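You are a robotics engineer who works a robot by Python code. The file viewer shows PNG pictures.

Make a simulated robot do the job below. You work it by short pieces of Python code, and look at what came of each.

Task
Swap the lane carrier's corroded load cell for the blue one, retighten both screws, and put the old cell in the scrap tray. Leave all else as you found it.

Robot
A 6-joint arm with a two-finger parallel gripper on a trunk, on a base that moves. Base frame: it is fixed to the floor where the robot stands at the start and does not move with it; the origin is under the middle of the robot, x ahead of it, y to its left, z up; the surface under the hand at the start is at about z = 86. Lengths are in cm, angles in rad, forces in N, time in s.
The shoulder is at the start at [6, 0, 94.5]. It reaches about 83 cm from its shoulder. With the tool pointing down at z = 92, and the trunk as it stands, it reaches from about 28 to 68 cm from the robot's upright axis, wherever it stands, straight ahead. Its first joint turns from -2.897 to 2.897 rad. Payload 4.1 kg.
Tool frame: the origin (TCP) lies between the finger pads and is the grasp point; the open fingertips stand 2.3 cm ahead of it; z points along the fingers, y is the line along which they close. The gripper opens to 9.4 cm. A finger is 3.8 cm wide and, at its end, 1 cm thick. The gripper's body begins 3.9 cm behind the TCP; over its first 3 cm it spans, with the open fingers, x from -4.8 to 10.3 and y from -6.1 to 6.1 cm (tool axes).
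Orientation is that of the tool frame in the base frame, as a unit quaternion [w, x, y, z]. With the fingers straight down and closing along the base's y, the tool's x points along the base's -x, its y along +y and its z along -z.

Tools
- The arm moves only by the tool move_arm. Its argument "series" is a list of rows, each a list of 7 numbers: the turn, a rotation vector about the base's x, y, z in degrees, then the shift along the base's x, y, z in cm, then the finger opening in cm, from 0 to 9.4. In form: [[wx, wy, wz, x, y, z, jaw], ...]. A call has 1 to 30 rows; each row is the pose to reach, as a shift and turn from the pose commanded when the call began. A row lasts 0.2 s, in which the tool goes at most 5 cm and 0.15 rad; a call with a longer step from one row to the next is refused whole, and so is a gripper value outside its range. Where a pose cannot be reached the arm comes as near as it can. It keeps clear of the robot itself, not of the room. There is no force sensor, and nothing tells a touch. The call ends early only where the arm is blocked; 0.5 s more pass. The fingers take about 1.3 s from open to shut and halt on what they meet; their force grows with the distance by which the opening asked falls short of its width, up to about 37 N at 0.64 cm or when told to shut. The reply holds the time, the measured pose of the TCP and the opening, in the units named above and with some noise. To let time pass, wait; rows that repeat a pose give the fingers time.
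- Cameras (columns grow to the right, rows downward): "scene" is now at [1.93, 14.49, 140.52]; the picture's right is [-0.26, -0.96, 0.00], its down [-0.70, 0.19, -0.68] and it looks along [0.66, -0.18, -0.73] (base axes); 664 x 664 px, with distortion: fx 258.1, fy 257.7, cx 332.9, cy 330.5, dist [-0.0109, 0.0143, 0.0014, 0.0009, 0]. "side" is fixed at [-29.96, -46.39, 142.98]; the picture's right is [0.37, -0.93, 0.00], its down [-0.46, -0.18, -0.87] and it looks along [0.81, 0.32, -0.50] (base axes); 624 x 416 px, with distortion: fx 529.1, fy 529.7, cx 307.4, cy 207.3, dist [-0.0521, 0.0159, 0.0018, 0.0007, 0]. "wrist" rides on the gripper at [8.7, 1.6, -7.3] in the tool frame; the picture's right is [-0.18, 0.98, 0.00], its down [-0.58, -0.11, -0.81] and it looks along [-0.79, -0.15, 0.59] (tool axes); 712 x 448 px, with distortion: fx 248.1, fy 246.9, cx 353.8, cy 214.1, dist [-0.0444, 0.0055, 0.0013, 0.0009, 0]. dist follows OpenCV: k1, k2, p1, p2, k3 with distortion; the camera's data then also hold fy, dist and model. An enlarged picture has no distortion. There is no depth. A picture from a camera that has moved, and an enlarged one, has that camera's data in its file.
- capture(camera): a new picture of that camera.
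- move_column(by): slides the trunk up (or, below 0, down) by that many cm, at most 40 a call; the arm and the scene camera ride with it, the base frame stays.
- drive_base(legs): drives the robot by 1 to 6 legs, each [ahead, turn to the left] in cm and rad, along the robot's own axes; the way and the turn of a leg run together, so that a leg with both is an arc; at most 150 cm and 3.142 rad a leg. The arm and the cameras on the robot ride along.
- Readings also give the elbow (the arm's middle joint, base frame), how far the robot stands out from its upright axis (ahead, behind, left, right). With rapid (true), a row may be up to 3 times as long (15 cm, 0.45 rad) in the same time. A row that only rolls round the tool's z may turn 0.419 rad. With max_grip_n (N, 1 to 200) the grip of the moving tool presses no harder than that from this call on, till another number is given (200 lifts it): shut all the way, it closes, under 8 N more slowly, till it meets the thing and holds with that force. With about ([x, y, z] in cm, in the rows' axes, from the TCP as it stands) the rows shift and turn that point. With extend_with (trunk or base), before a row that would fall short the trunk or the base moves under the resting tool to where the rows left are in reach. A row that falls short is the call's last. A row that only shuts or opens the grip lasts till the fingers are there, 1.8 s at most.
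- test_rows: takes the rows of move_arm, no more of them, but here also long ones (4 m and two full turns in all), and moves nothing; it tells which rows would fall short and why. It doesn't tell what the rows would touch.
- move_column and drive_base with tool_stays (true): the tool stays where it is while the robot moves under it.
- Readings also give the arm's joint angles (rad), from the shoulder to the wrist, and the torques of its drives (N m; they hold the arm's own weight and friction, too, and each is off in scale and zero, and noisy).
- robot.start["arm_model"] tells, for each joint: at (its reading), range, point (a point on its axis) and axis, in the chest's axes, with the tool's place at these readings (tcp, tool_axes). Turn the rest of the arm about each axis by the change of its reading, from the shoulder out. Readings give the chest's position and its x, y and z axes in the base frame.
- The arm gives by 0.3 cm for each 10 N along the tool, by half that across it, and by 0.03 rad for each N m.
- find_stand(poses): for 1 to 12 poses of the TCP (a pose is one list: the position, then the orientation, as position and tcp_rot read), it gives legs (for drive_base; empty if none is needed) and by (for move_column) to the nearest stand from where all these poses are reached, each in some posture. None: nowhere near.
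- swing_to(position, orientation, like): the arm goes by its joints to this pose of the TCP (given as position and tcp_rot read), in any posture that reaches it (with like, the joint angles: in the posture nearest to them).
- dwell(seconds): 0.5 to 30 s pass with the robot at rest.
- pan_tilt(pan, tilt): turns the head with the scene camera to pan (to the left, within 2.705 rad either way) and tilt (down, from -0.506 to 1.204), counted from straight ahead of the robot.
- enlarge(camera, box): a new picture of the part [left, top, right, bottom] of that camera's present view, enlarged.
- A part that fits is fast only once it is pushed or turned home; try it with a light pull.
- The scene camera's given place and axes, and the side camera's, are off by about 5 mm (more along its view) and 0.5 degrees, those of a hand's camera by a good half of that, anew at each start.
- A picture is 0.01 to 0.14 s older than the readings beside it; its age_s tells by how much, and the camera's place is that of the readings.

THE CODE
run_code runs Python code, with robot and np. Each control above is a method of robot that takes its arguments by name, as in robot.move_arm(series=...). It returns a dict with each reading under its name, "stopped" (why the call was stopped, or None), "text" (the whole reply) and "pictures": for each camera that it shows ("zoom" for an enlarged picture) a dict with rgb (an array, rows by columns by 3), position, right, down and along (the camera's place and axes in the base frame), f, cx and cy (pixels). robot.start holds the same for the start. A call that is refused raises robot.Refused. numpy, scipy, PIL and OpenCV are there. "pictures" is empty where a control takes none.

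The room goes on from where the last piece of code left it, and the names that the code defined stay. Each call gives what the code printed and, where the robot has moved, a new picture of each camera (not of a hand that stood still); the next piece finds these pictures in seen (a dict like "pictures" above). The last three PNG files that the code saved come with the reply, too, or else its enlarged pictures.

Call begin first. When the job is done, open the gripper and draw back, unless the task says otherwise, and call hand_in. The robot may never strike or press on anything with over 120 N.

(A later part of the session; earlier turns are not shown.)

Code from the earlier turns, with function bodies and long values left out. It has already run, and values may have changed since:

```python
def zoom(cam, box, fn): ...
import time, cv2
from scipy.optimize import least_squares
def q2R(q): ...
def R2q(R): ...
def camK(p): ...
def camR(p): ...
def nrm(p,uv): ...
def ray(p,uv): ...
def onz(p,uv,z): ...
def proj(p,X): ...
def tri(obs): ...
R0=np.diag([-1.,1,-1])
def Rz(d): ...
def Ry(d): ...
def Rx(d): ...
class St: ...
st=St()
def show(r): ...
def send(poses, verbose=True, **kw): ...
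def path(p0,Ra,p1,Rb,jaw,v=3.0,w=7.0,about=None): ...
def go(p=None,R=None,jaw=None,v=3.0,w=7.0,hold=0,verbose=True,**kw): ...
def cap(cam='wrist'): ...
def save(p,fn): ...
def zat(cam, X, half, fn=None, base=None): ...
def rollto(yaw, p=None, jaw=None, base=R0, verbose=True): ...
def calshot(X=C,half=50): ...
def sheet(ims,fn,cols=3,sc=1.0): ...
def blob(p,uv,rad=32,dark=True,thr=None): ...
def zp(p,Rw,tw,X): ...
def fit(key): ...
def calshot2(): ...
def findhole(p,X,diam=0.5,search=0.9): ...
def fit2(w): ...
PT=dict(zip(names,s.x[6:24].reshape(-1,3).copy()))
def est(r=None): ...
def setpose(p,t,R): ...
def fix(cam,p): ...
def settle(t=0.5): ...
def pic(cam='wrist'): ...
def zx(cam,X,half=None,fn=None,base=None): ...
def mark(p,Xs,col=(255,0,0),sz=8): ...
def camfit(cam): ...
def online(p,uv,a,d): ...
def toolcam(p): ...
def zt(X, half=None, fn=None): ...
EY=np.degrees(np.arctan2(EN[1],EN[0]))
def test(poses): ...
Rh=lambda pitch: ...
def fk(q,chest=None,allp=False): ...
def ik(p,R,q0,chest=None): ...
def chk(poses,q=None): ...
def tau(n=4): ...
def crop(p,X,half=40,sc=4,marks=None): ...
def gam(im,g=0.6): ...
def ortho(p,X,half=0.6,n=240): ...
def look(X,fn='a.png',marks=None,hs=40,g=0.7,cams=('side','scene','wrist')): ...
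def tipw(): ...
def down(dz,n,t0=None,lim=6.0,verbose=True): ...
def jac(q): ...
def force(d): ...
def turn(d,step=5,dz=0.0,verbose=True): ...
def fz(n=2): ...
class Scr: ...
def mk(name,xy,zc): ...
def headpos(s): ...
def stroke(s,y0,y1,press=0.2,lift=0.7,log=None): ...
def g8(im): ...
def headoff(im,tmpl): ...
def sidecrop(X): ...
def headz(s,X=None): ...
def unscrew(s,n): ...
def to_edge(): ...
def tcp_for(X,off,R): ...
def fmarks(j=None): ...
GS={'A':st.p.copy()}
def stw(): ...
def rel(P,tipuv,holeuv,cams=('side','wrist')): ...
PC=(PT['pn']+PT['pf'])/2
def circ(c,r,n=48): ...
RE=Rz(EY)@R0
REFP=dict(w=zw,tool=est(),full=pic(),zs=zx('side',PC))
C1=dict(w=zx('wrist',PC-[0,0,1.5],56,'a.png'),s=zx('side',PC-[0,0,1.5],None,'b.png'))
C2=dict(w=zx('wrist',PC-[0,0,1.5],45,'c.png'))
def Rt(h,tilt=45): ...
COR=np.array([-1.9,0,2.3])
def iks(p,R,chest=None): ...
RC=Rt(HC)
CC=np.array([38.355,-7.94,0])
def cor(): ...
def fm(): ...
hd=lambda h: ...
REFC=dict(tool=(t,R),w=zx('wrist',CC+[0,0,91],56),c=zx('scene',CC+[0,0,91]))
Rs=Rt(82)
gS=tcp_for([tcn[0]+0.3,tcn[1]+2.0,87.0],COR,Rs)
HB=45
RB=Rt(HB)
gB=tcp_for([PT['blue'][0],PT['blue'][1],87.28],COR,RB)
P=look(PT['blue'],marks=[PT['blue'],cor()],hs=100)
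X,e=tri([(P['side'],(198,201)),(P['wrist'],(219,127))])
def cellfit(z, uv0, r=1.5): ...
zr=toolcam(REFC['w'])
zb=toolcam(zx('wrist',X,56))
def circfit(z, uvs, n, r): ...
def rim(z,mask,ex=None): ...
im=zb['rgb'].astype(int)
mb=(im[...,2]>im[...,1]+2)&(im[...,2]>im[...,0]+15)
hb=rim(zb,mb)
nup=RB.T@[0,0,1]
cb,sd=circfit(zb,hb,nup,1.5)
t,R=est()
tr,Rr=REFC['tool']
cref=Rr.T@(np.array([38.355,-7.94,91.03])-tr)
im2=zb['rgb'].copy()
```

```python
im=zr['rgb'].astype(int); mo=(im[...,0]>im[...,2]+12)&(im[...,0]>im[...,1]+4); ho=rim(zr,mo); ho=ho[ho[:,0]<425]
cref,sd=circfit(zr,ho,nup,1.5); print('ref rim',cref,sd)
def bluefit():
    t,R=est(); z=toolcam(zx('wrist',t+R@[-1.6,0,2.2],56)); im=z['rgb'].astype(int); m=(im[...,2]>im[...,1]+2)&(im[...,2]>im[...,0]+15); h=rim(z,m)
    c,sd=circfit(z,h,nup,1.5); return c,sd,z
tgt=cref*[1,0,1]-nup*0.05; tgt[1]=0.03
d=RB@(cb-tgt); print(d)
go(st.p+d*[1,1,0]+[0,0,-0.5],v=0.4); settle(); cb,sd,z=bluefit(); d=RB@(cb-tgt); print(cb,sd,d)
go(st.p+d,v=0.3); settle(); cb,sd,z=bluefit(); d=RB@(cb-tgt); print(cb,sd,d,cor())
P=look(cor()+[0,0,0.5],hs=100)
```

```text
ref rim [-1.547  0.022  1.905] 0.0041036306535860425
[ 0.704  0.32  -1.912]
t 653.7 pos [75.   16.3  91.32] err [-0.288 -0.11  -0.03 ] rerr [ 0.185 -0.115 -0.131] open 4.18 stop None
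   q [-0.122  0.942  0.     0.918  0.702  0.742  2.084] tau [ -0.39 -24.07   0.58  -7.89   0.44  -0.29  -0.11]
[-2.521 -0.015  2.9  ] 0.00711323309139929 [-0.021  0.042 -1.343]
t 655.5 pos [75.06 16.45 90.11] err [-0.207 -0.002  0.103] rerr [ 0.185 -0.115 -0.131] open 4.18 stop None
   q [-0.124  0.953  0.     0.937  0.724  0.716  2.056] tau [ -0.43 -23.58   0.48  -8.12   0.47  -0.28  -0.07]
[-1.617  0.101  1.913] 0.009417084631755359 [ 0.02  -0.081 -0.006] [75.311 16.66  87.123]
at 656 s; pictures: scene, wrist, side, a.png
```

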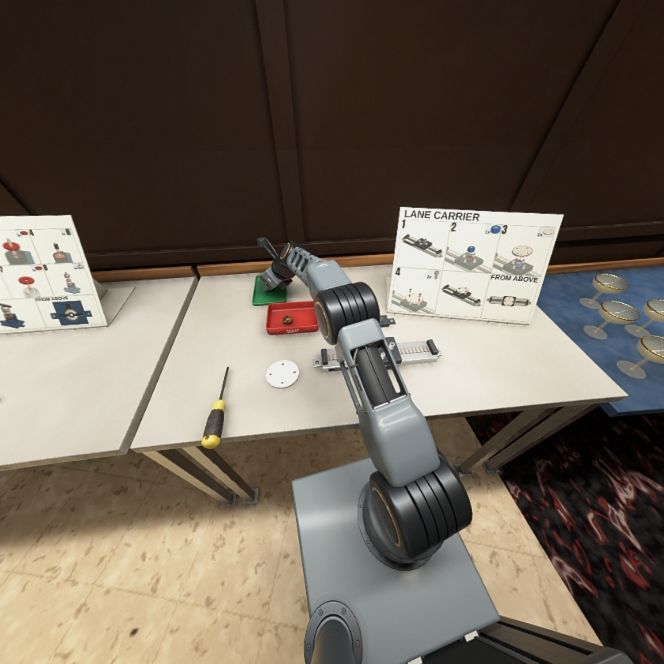

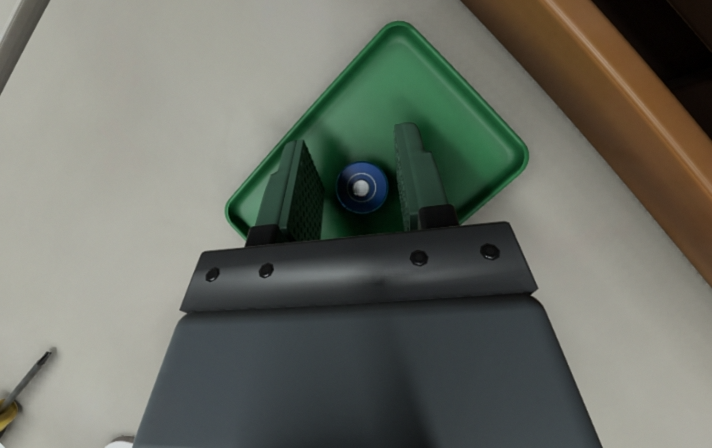

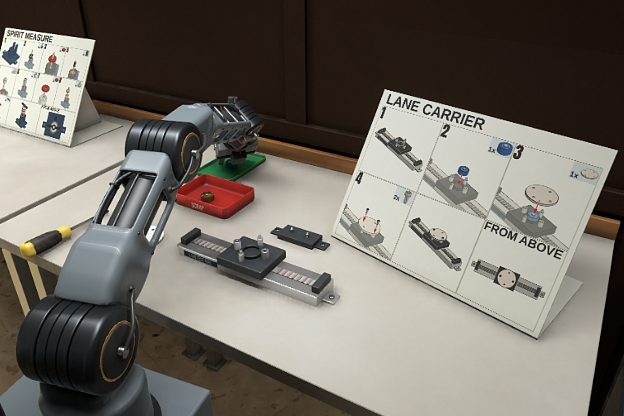

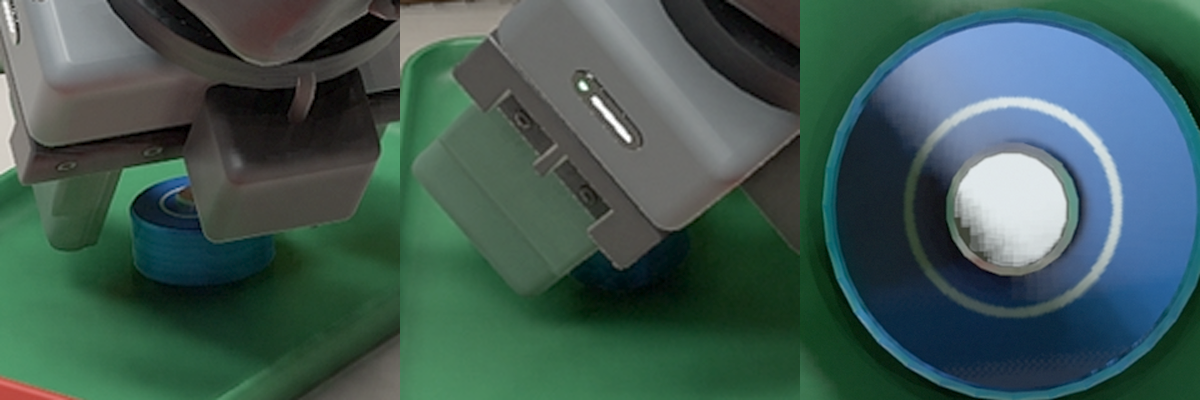

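```python
settle(); show(st.last)
cb,sd,z=bluefit(); print('before',cb,sd,'target',tgt)
if np.linalg.norm(cb-tgt)<0.25:
    go(jaw=0,max_grip_n=12); settle(); cb,sd,z1_=bluefit(); print('gripped',cb,sd)
    go(st.p+[0,0,0.5],v=0.2,verbose=False); go(st.p+[0,0,3],v=0.8); settle(); cb,sd,z2_=bluefit(); print('lifted',cb,sd)
    sheet([z1_,z2_],'a.png',2); look(cor(),'b.png',hs=100)
```

```text
t 656.5 pos [75.05 16.45 90.12] err [-0.217 -0.002  0.113] rerr [ 0.185 -0.115 -0.131] open 4.18 stop None
   q [-0.124  0.953  0.     0.937  0.724  0.717  2.056] tau [ -0.17 -23.53   0.65  -7.94   0.42  -0.26  -0.08]
before [-1.617  0.101  1.916] 0.009376586483998806 target [-1.582  0.03   1.94 ]
t 657.9 pos [75.05 16.45 90.11] err [-0.217 -0.002  0.103] rerr [-0.287 -0.034 -0.064] open 2.88 stop None
   q [-0.126  0.953  0.     0.934  0.709  0.719  2.066] tau [  0.45 -23.94   0.38  -7.37   0.47  -0.32  -0.12]
gripped [-1.566 -0.002  1.94 ] 0.015929707402715914
t 660.7 pos [75.04 16.6  93.29] err [-0.227  0.148 -0.217] rerr [-0.345 -0.058 -0.203] open 2.88 stop None
   q [-0.129  0.925  0.     0.883  0.654  0.778  2.142] tau [ -0.37 -23.42   0.55  -8.27   0.45  -0.28  -0.03]
lifted [-1.586 -0.002  1.966] 0.014655759745602806
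at 661 s; pictures: scene, wrist, side, a.png, b.png
```

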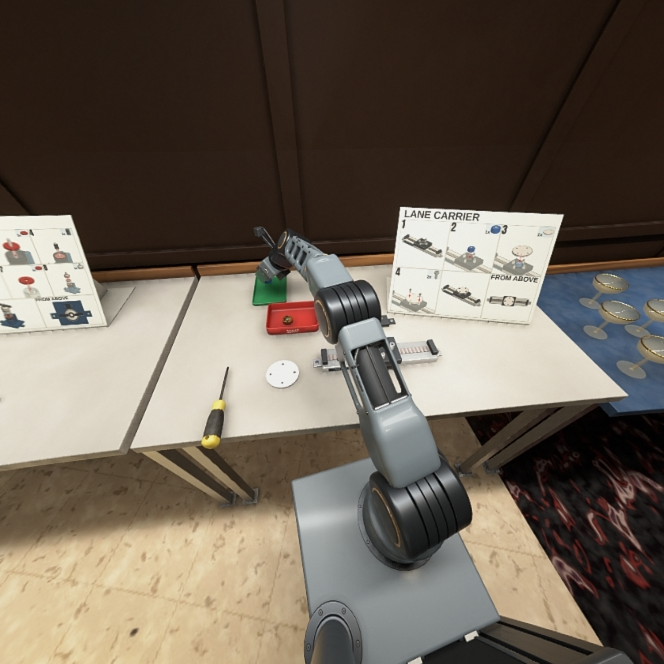

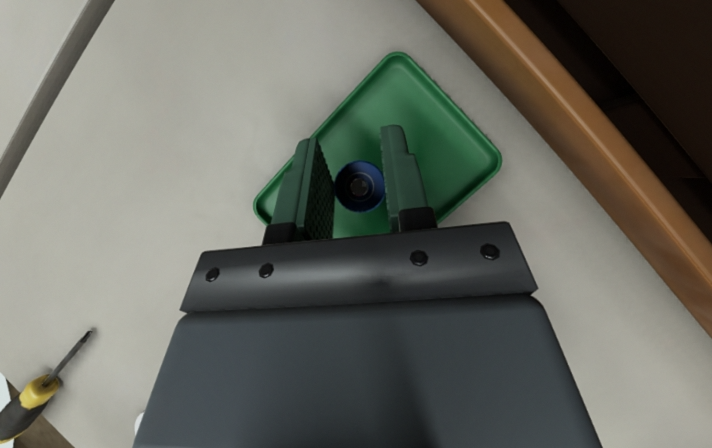

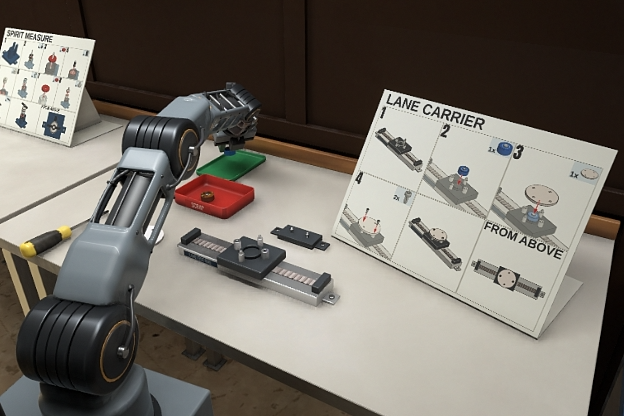

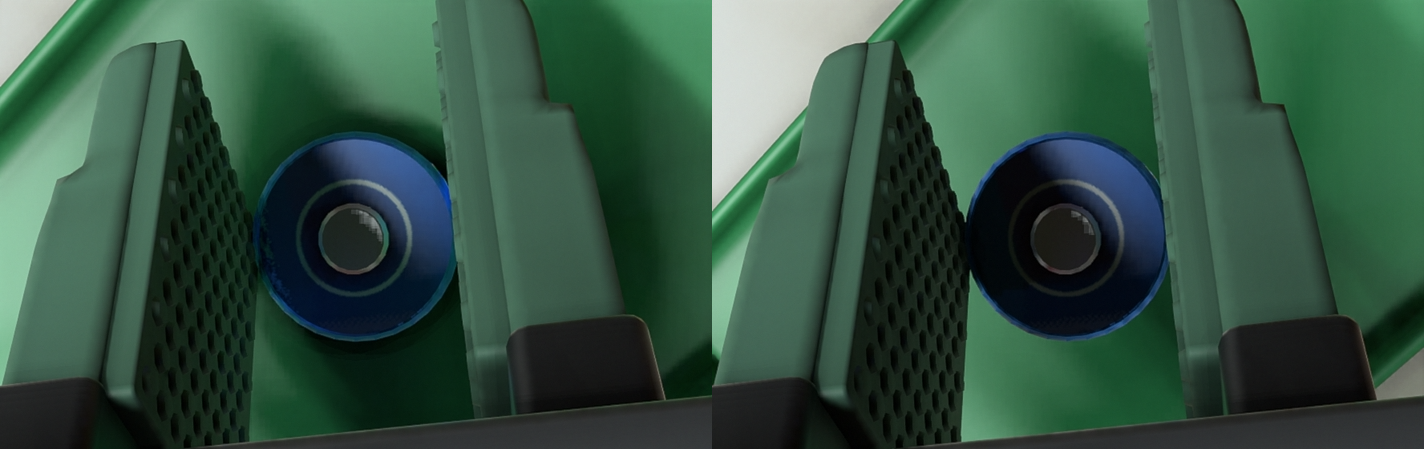

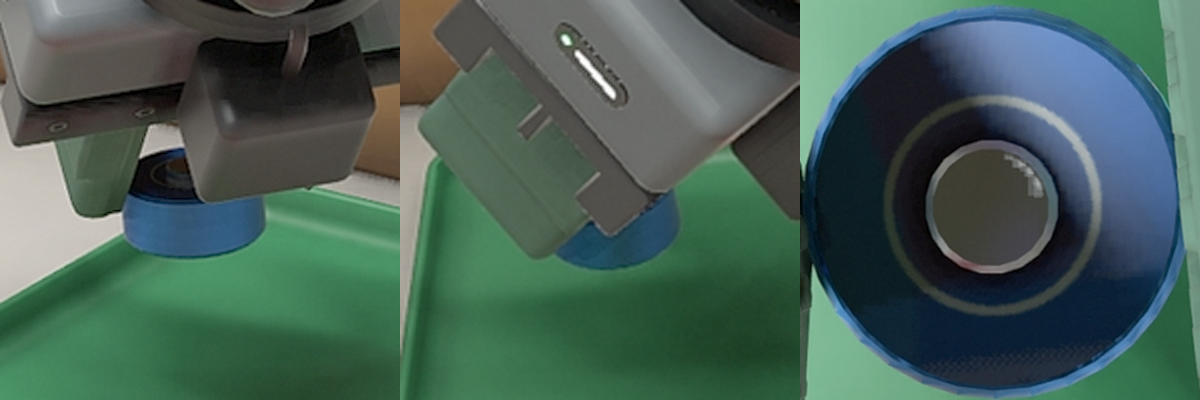

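```python
go(st.p+[0,0,5],v=1.5,verbose=False); go([58,10,100],Rt(82),v=2,w=5,verbose=False); go([46,0,101],Rt(105),v=2,w=5,verbose=False)
gN=GS['C']+RC@(cref-cb); print(GS['C'],gN)
go(gN+[0,0,5],RC,v=2,w=5,verbose=False); go(gN+[0,0,2],v=1,verbose=False); go(gN+[0,0,0.8],v=0.3); settle()
cb,sd,z=bluefit(); t,R=est(); print(cb,t+R@cb)
P=look(CC+[0,0,91],hs=120,marks=np.r_[[CC+[0,0,91.24+0.8]]])
```

```text
[38.627 -8.267 93.42 ] [38.655 -8.263 93.491]
t 670.7 pos [38.5  -8.14 94.39] err [-0.155  0.123  0.099] rerr [-0.202 -0.172  0.106] open 2.89 stop None
   q [0.417 0.349 0.    1.806 0.326 1.703 0.389] tau [ -0.7  -14.11   0.39  -5.79   0.37   0.8   -0.08]
[-1.452  0.019  1.829] [38.399 -7.968 92.059]
at 671 s; pictures: scene, wrist, side, a.png
```

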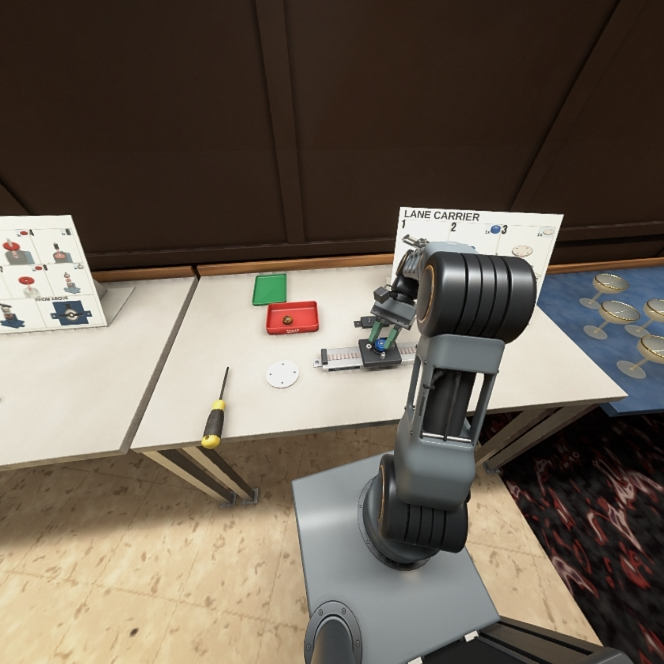

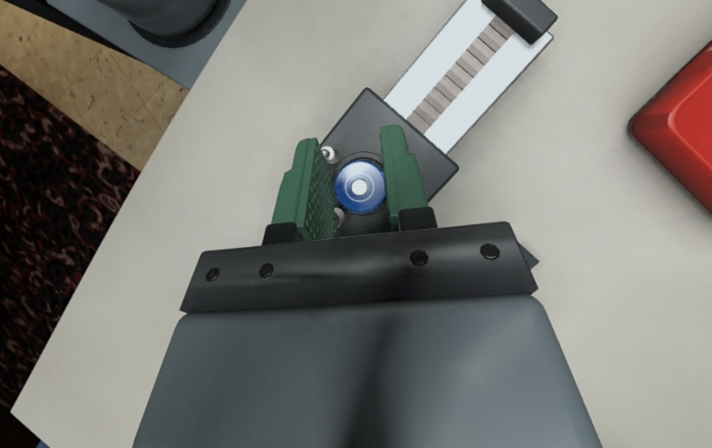

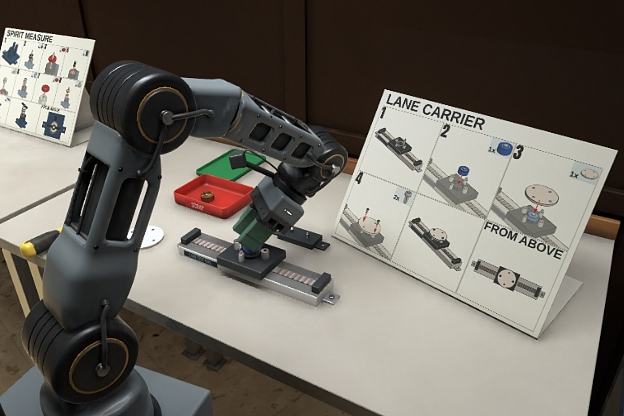

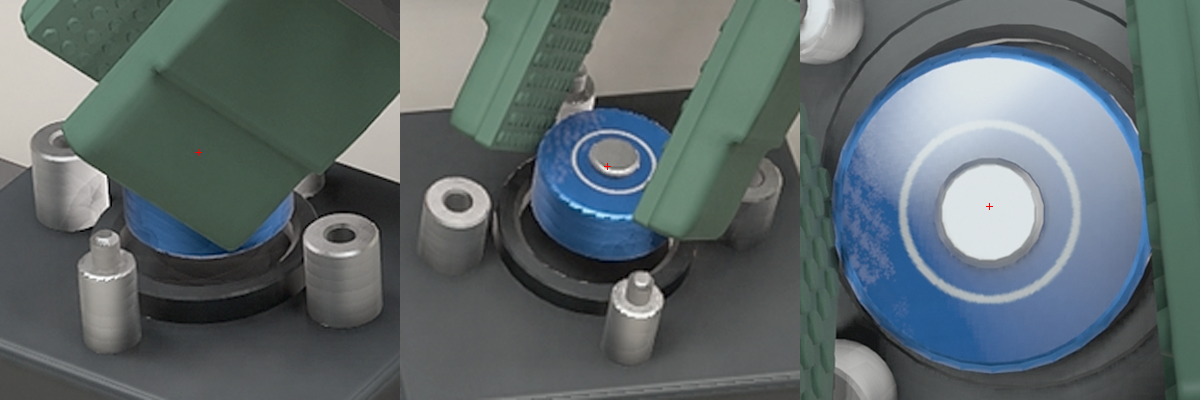

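```python
X,e=tri([(P['scene'],(214,154)),(P['wrist'],(188,212))]); print(X,e)
go(st.p+[-0.05,0.13,-0.3],v=0.2,hold=1); settle()
h=st.p[2]-gN[2]
P=look(CC+[0,0,91],hs=120,marks=np.r_[[CC+[0,0,91.3+h]],circ(CC+[0,0,89.75+h],1.5,12)])
```

```text
[38.382 -8.001 92.361] [np.float64(0.04526081199113981), np.float64(0.0452608119911378)]
t 671.9 pos [38.57 -8.16 94.19] err [-0.035 -0.027  0.199] rerr [-0.202 -0.172  0.106] open 2.89 stop None
   q [0.417 0.354 0.    1.812 0.326 1.693 0.386] tau [ -0.23 -14.08   0.44  -5.62   0.31   0.84  -0.11]
at 672 s; pictures: scene, wrist, side, a.png
```

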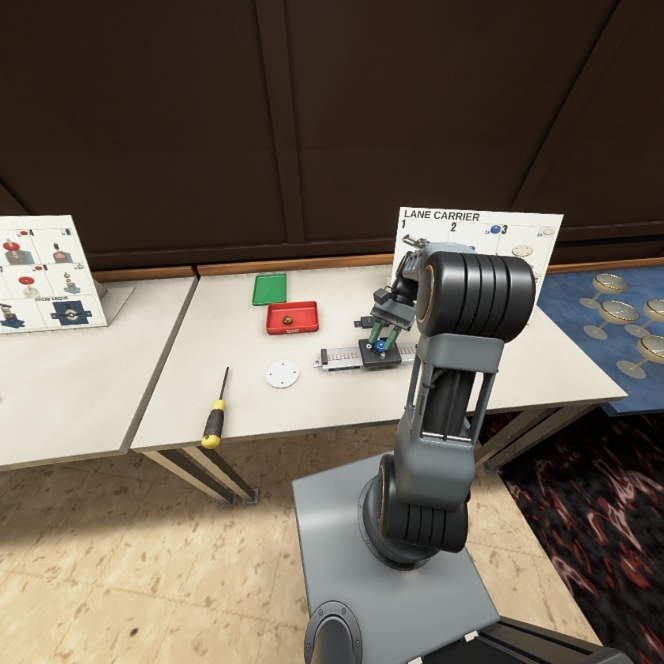

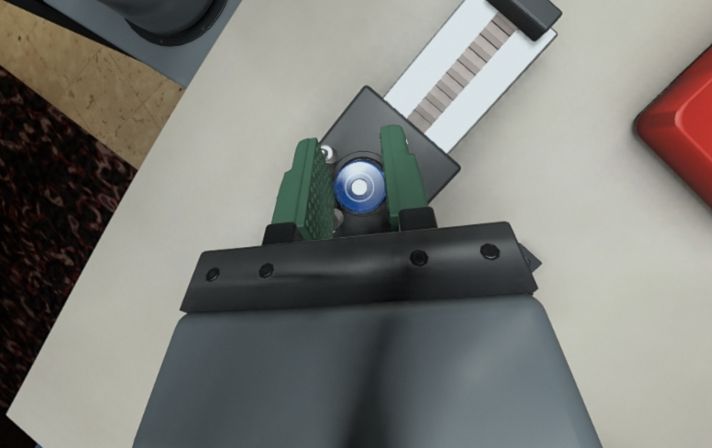

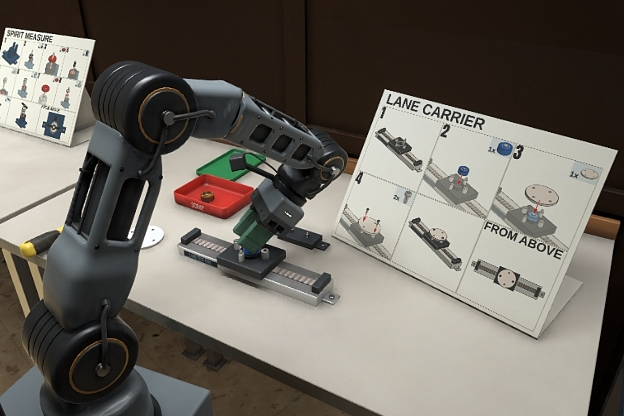

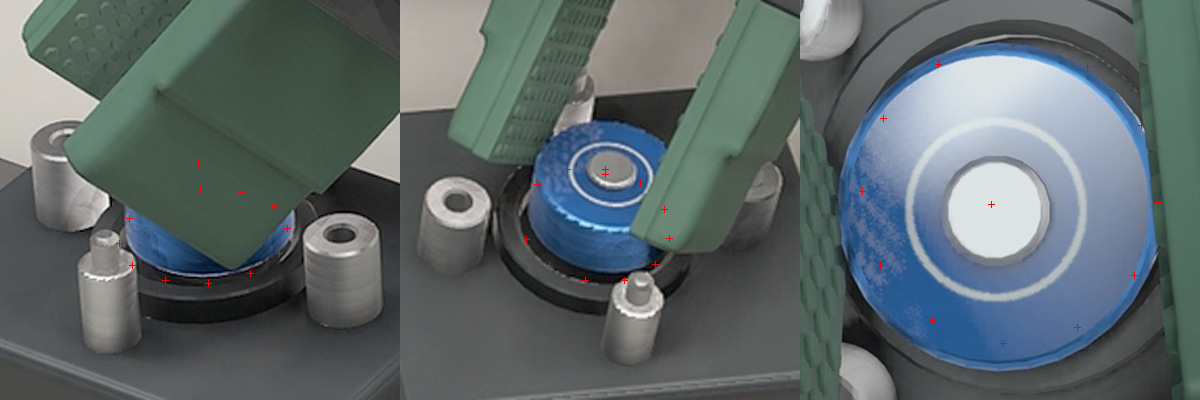

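```python
go(st.p+[-0.02,0.11,-0.05],v=0.2,hold=1); settle()
h=st.p[2]-gN[2]
P=look(CC+[0,0,91],hs=120,marks=np.r_[[CC+[0,0,91.4+h]],circ(CC+[0,0,89.85+h],1.5,12)])
```

```text
t 672.9 pos [38.36 -8.08 93.85] err [-0.225 -0.057 -0.091] rerr [-0.202 -0.172  0.106] open 2.89 stop None
   q [0.414 0.354 0.    1.817 0.328 1.688 0.386] tau [ -0.85 -14.76   0.34  -5.33   0.42   0.79  -0.03]
at 673 s; pictures: scene, wrist, side, a.png
```

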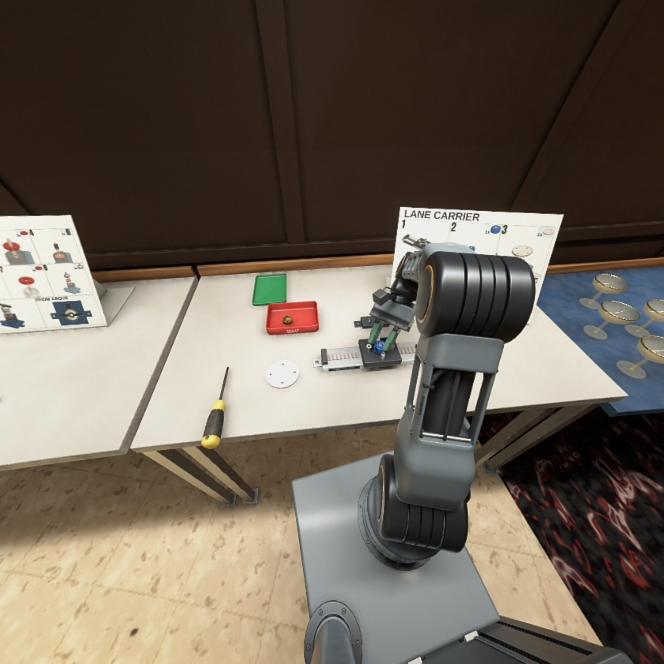

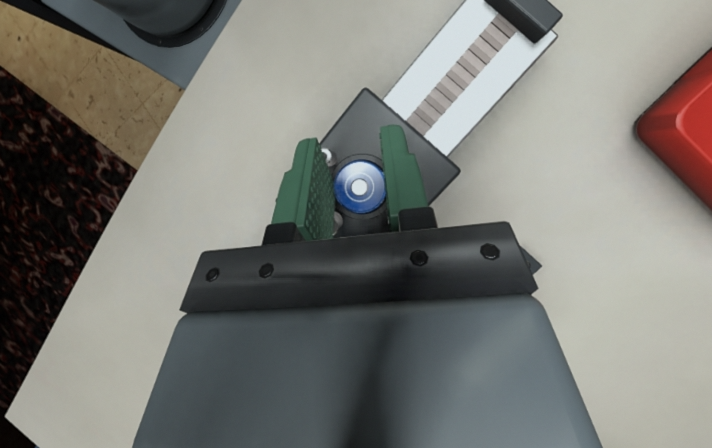

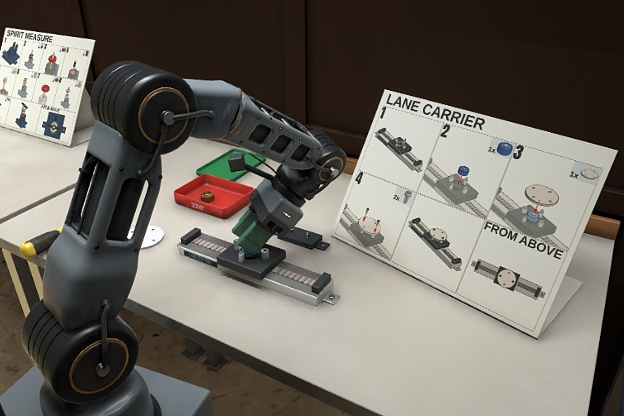

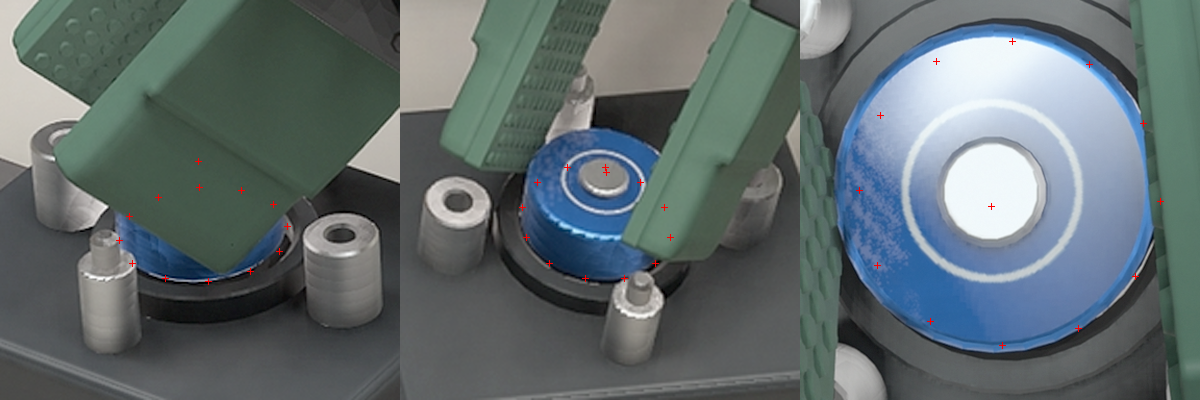

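```python
go(st.p+[0.03,-0.05,0],verbose=False)
T0=down(0.12,7,lim=2.5)
P=look(CC+[0,0,91],hs=120,marks=[PT['button']])
```

```text
93.82 [38.38, -8.06, 93.86] dtau [ 0.13   0.08  -0.002 -0.053 -0.01  -0.005 -0.002] Fz -0.1
93.7 [38.47, -8.06, 93.74] dtau [ 0.145 -0.1   -0.082  0.077  0.04   0.065 -0.007] Fz 0.1
93.58 [38.32, -8.0, 93.63] dtau [ 0.135 -0.11   0.053 -0.073  0.01   0.015 -0.017] Fz -0.4
93.46 [38.46, -8.09, 93.51] dtau [ 0.21  -0.115 -0.172 -0.058 -0.015  0.025 -0.002] Fz -0.3
93.34 [38.46, -8.09, 93.46] dtau [ 0.12   1.01  -0.097  0.422 -0.105 -0.29  -0.007] Fz 2.6
at 683 s; pictures: scene, wrist, side, a.png
```

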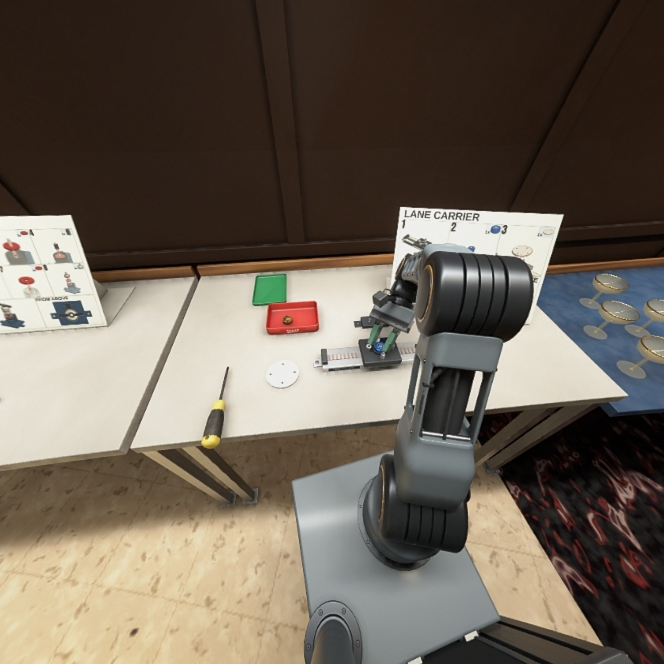

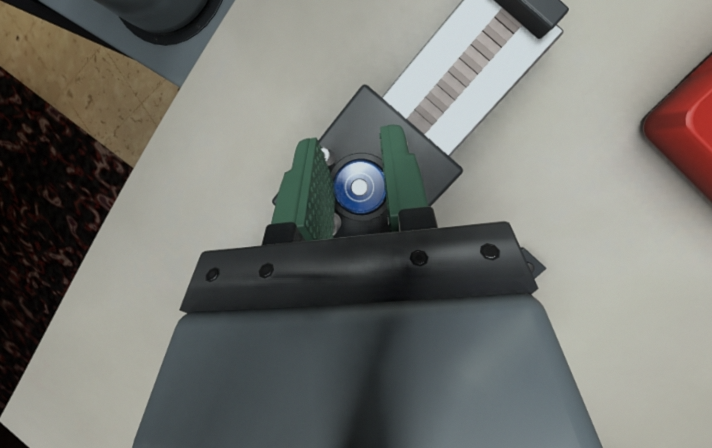

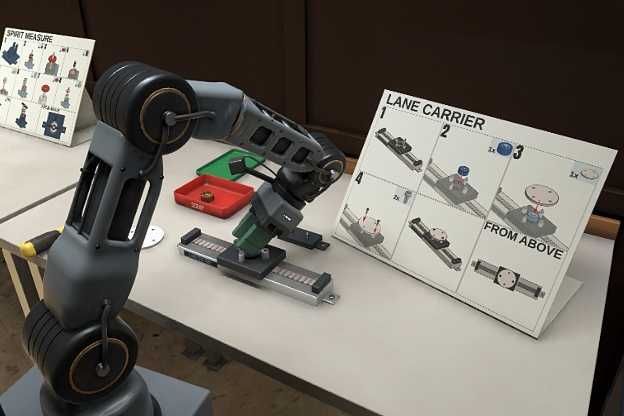

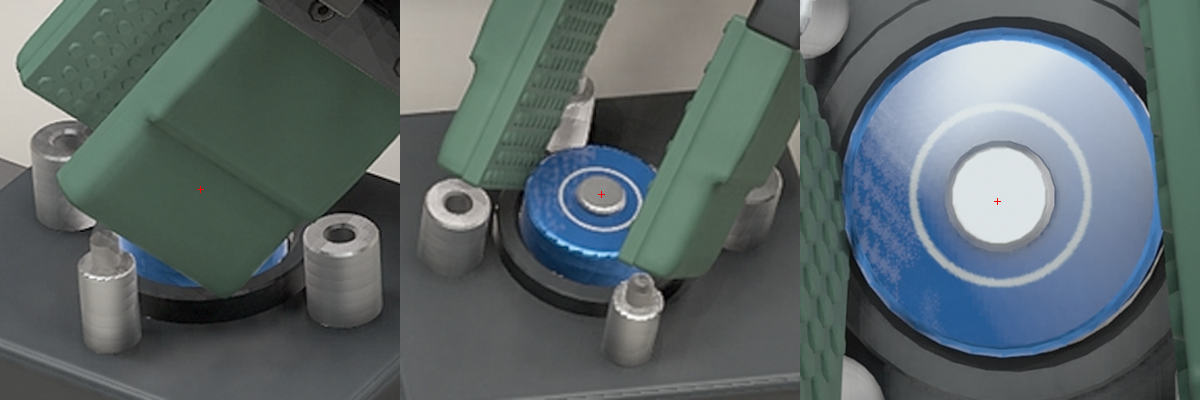

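```python
go(st.p+[0,0,0.1],verbose=False); go(jaw=3.5,hold=2); go(st.p+[0,0,2],v=0.4,verbose=False); go(st.p+[0,0,5],v=1.5,verbose=False)
go([42,-8.5,103],Rz(EY)@Ry(32)@R0,w=5,verbose=False,jaw=9.4); settle()
nw=zx('wrist',PC-[0,0,1.5],45); ns=zx('side',PC-[0,0,1.5])
sheet([C1['s'],ns,C2['w'],nw],'a.png',2)
```

```text
t 684.2 pos [38.57 -7.95 93.42] err [-0.045  0.123 -0.021] rerr [-0.162 -0.19   0.201] open 3.49 stop None
   q [0.414 0.361 0.    1.822 0.328 1.676 0.382] tau [ -0.18 -14.09   0.63  -5.55   0.3    0.81  -0.05]
at 690 s; pictures: scene, wrist, side, a.png
```

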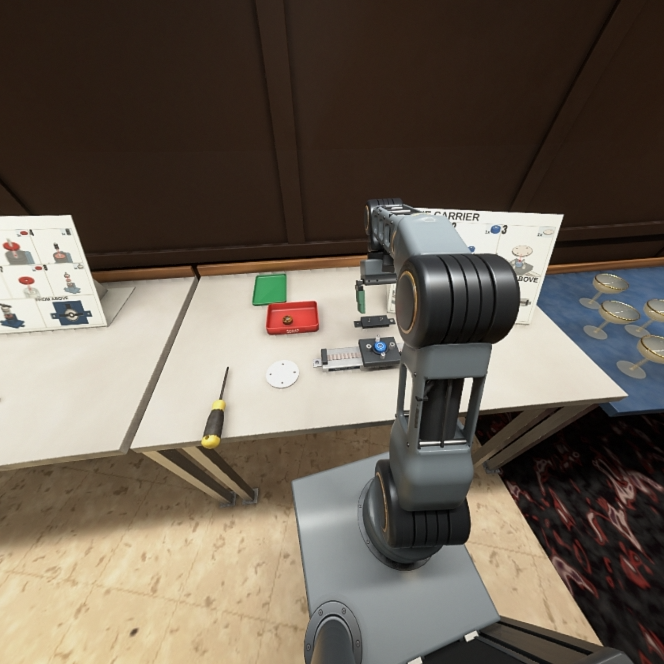

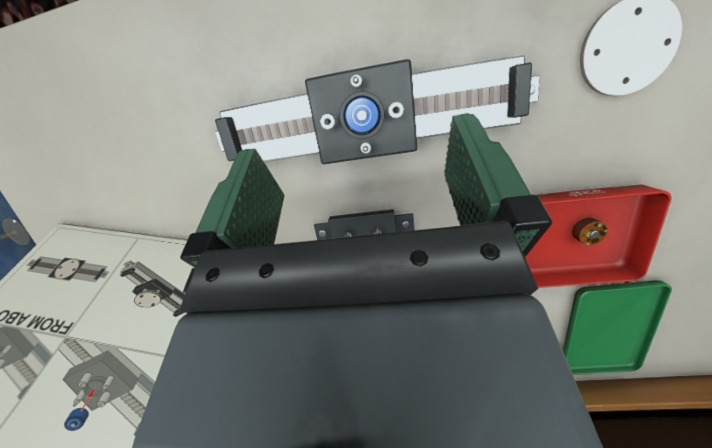

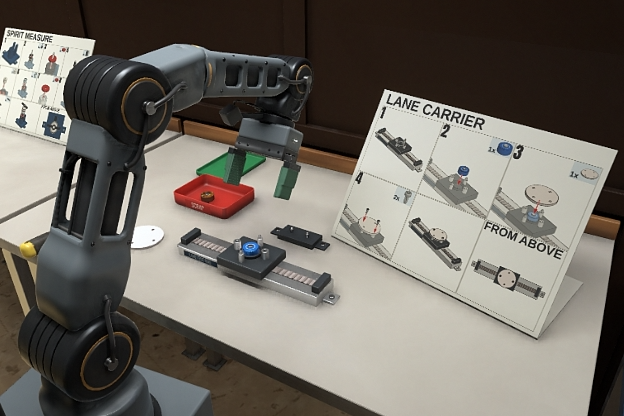

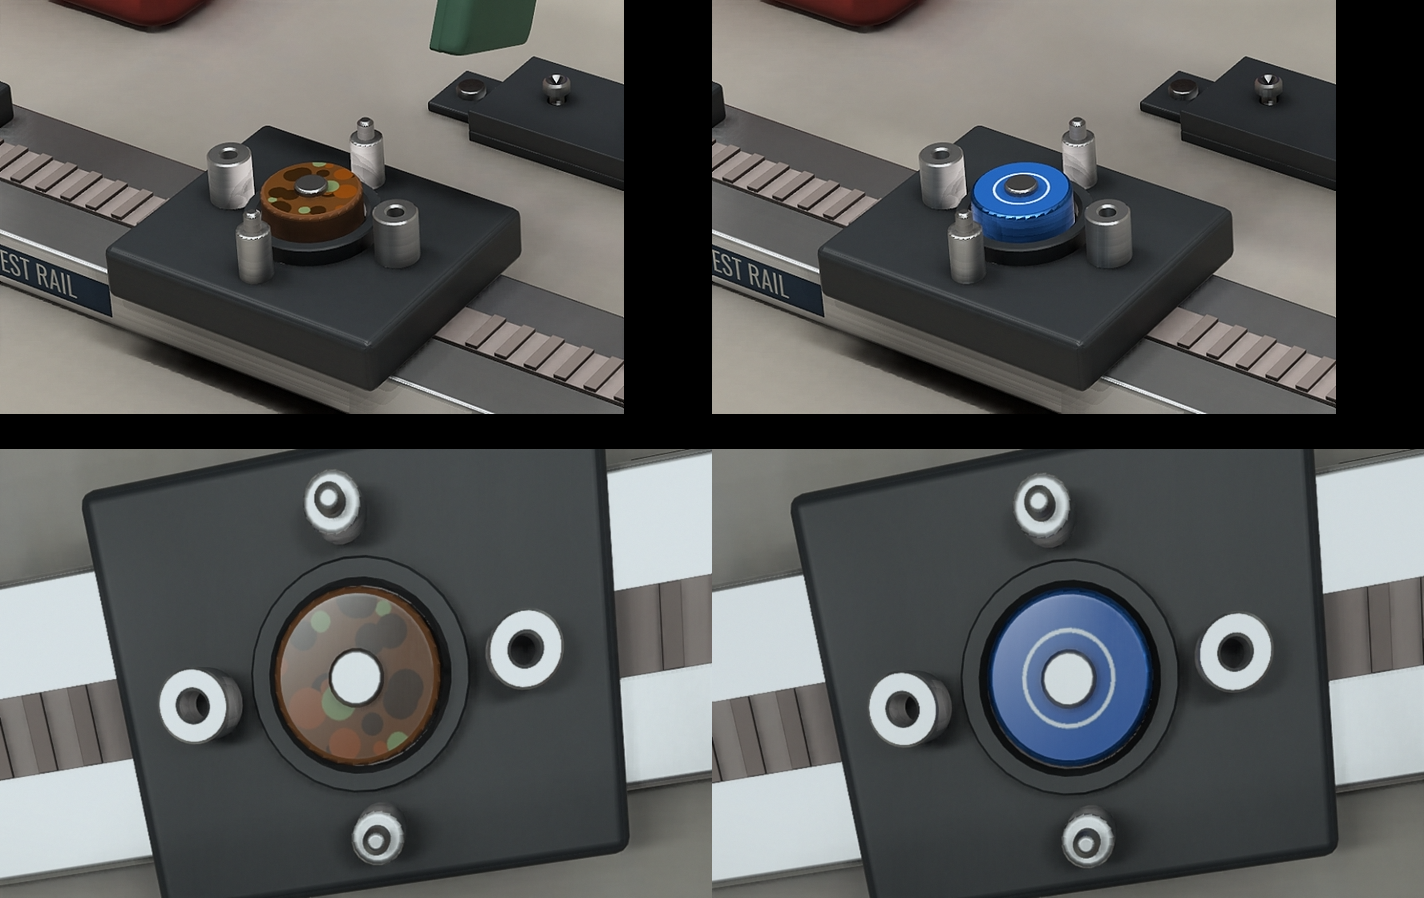

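```python
go([40,17,98],RE,v=2.5,w=5,verbose=False); st.yaw=EY
go(GS['Pt']+[0,0,2],v=1.5,verbose=False); go(GS['Pt']+[0,0,0.05],v=0.3); settle()
# holes of the plate in the tool frame
HOL={'n':PT['pn'],'f':PT['pf'],'L':np.array([38.832,-4.975,91.93]),'R':np.array([37.895,-10.93,91.93])}
tr,Rr=REFP['tool']; HT_={k:Rr.T@(X-tr) for k,X in HOL.items()}; print(HT_)
def plateholes(dz=0.0,show_=None):
    t,R=est(); out={}; cr=[]
    for k,x in HT_.items():
        z=toolcam(zx('wrist',t+R@x)); x2=x+[0,0,dz]
        try:
            uv,e=findhole(z,x2,0.62,0.35); o,v=ray(z,uv); out[k]=o+v*(x2[2]-o[2])/v[2]
            im=gam(z['rgb']).copy(); cv2.ellipse(im,e,(255,0,0),1); cr.append(cv2.getRectSubPix(im,(160,160),(float(uv[0]),float(uv[1]))))
        except Exception as ex: print(k,ex)
    if show_: sheet(cr,show_,4)
    return out
H=plateholes(show_='b.png'); print({k:H[k]-HT_[k] for k in H})
t,R=est(); sheet([REFP['w'],zx('wrist',t+R@[0,0,1.69],110)],'a.png',2)
```

```text
t 695.6 pos [39.82 16.97 88.36] err [-0.18 -0.03  0.05] rerr [-0.114  0.009  0.085] open 9.38 stop None
   q [-0.466  0.192  0.     2.063  0.     0.887  0.618] tau [ -0.4  -10.6    0.53  -5.     0.18  -0.01  -0.15]
{'n': array([ 2.817, -0.034,  1.696]), 'f': array([-2.772, -0.064,  1.667]), 'L': array([0.014, 2.978, 1.684]), 'R': array([ 0.038, -3.05 ,  1.686])}
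{'n': array([0.058, 0.178, 0.   ]), 'f': array([ 0.533,  0.152, -0.   ]), 'L': array([0.624, 0.044, 0.   ]), 'R': array([0.559, 0.462, 0.   ])}
at 696 s; pictures: scene, wrist, side, b.png, a.png
```

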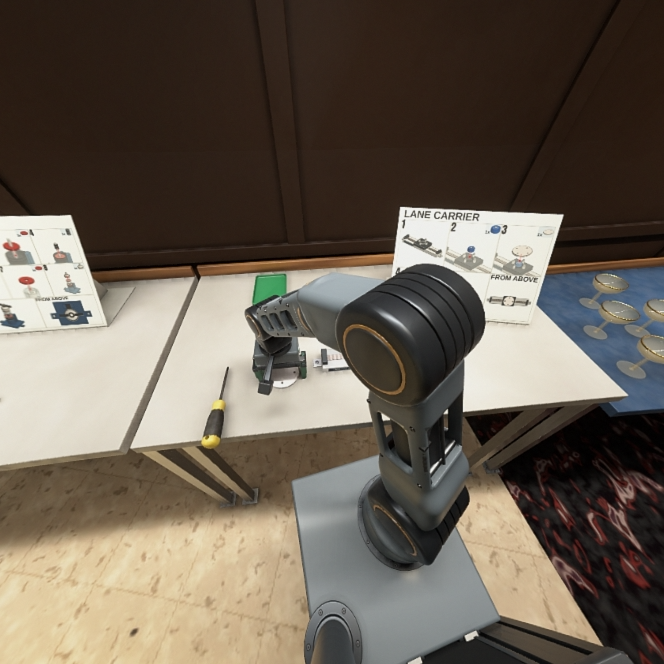

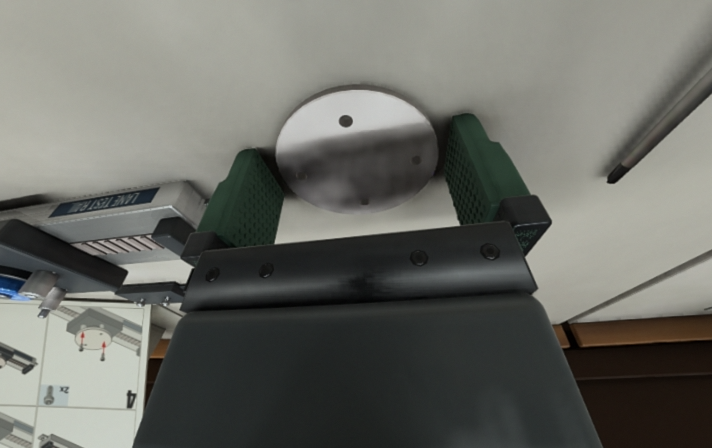

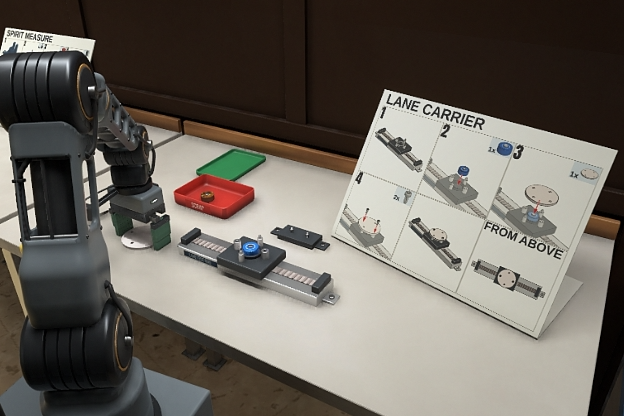

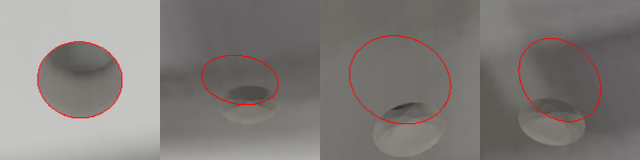

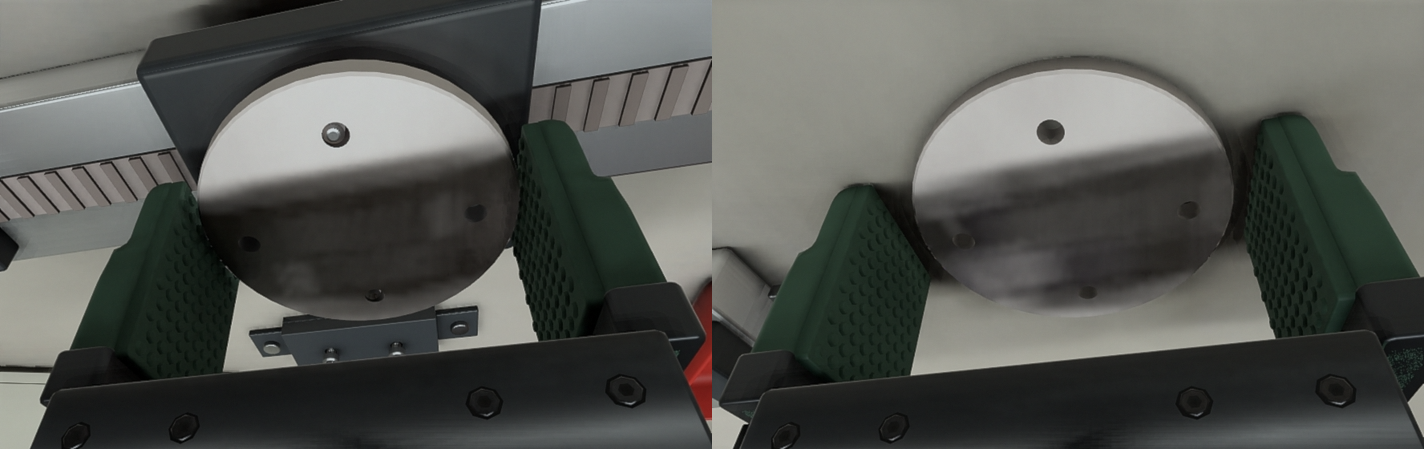

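```python
go(st.p+[0,0,0.1]+RE@[0.03,0.1,0],verbose=False); print(tau(3))
go(jaw=0,max_grip_n=15); settle(); t,R=est(); a=zx('wrist',t+R@[0,0,1.69],110)
go(st.p+[0,0,0.6],v=0.2,verbose=False); go(st.p+[0,0,8.5],v=1.5,verbose=False); settle(); t,R=est(); b=zx('wrist',t+R@[0,0,1.69],110)
sheet([REFP['w'],b],'a.png',2); zx('side',t+R@[0,0,1.9],None,'b.png'); show(st.last)
```

```text
[ -0.287 -11.82    0.5    -5.923   0.067   0.147  -0.097]
t 699.5 pos [39.82 17.28 88.3 ] err [-0.166  0.177 -0.11 ] rerr [-0.    -0.     0.085] open 8.06 stop None
   q [-0.471  0.192  0.     2.061  0.     0.888  0.625] tau [ -0.49 -12.25   0.49  -6.01   0.1    0.07  -0.09]
t 703.0 pos [39.91 17.11 97.51] err [-0.076  0.007  0.   ] rerr [-0.    -0.     0.085] open 8.06 stop None
   q [-0.468  0.065  0.     1.916  0.     1.161  0.621] tau [ -0.34 -10.94   0.29  -6.92   0.07   0.08  -0.05]
at 703 s; pictures: scene, wrist, side, a.png, b.png
```

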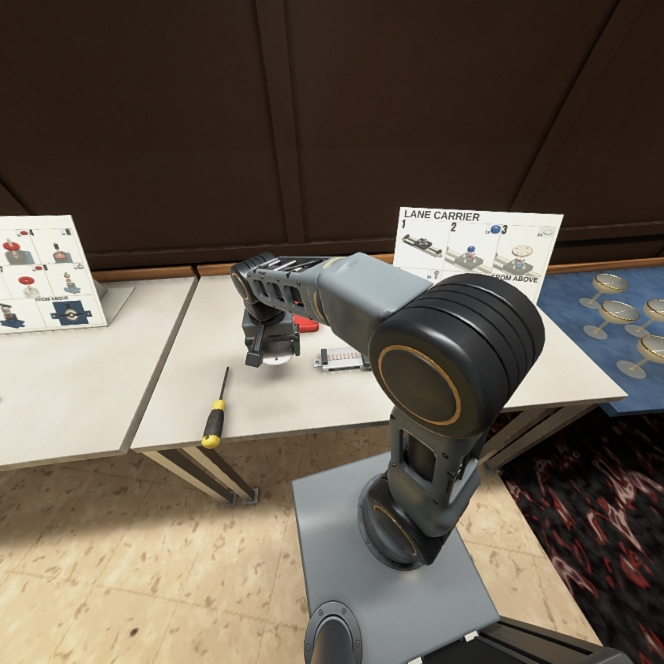

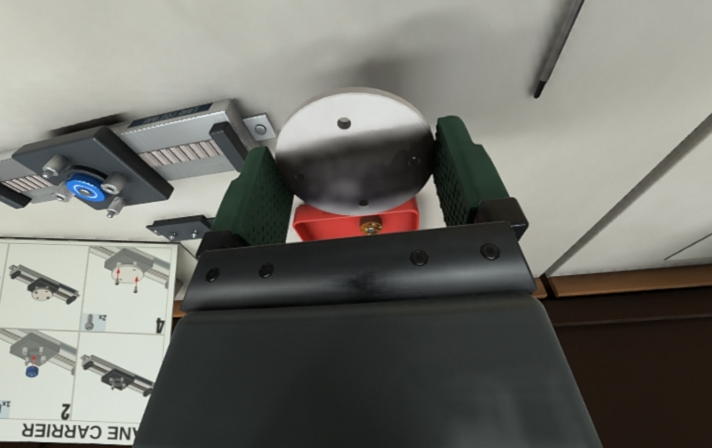

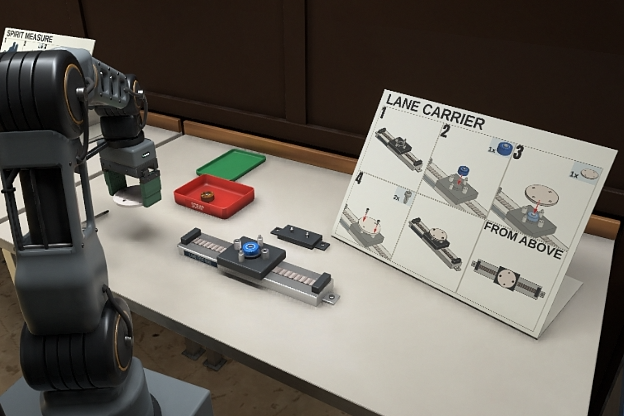

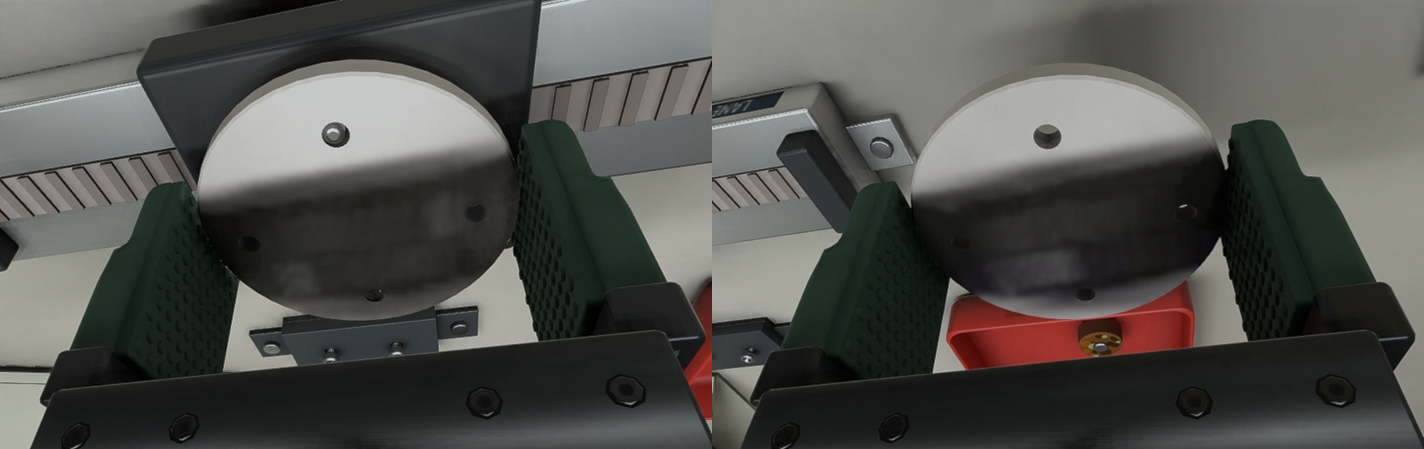

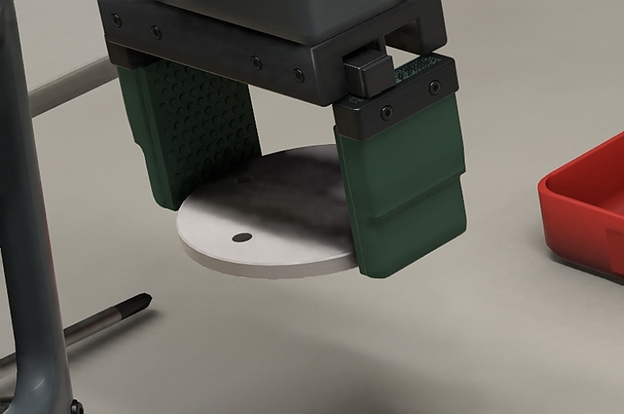

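```python
go(GS['P']+[0,0,4],v=2,verbose=False); go(GS['P']+[0,0,1.6],v=0.8,verbose=False); go(GS['P']+[0,0,0.85],v=0.25); settle()
h=0.8
zs=zx('side',PC); zc=zx('scene',PC); zw=zx('wrist',PC+[0,0,h],110)
mk_=[X+[0,0,h] for X in HOL.values()]
sheet([mark(zs,mk_,sz=5),mark(zw,mk_,sz=5)],'a.png',2)
P=look(PT['pn']+[0,0,h/2],'b.png',marks=[PT['pn']+[0,0,h]],hs=50)
```

```text
t 708.3 pos [38.36 -7.88 94.57] err [-0.105  0.105  0.12 ] rerr [-0.    -0.     0.085] open 8.06 stop None
   q [ 0.241 -0.044  0.     2.136  0.     1.049 -0.087] tau [-0.31 -8.54  0.45 -6.49  0.08  0.03 -0.08]
at 709 s; pictures: scene, wrist, side, a.png, b.png
```

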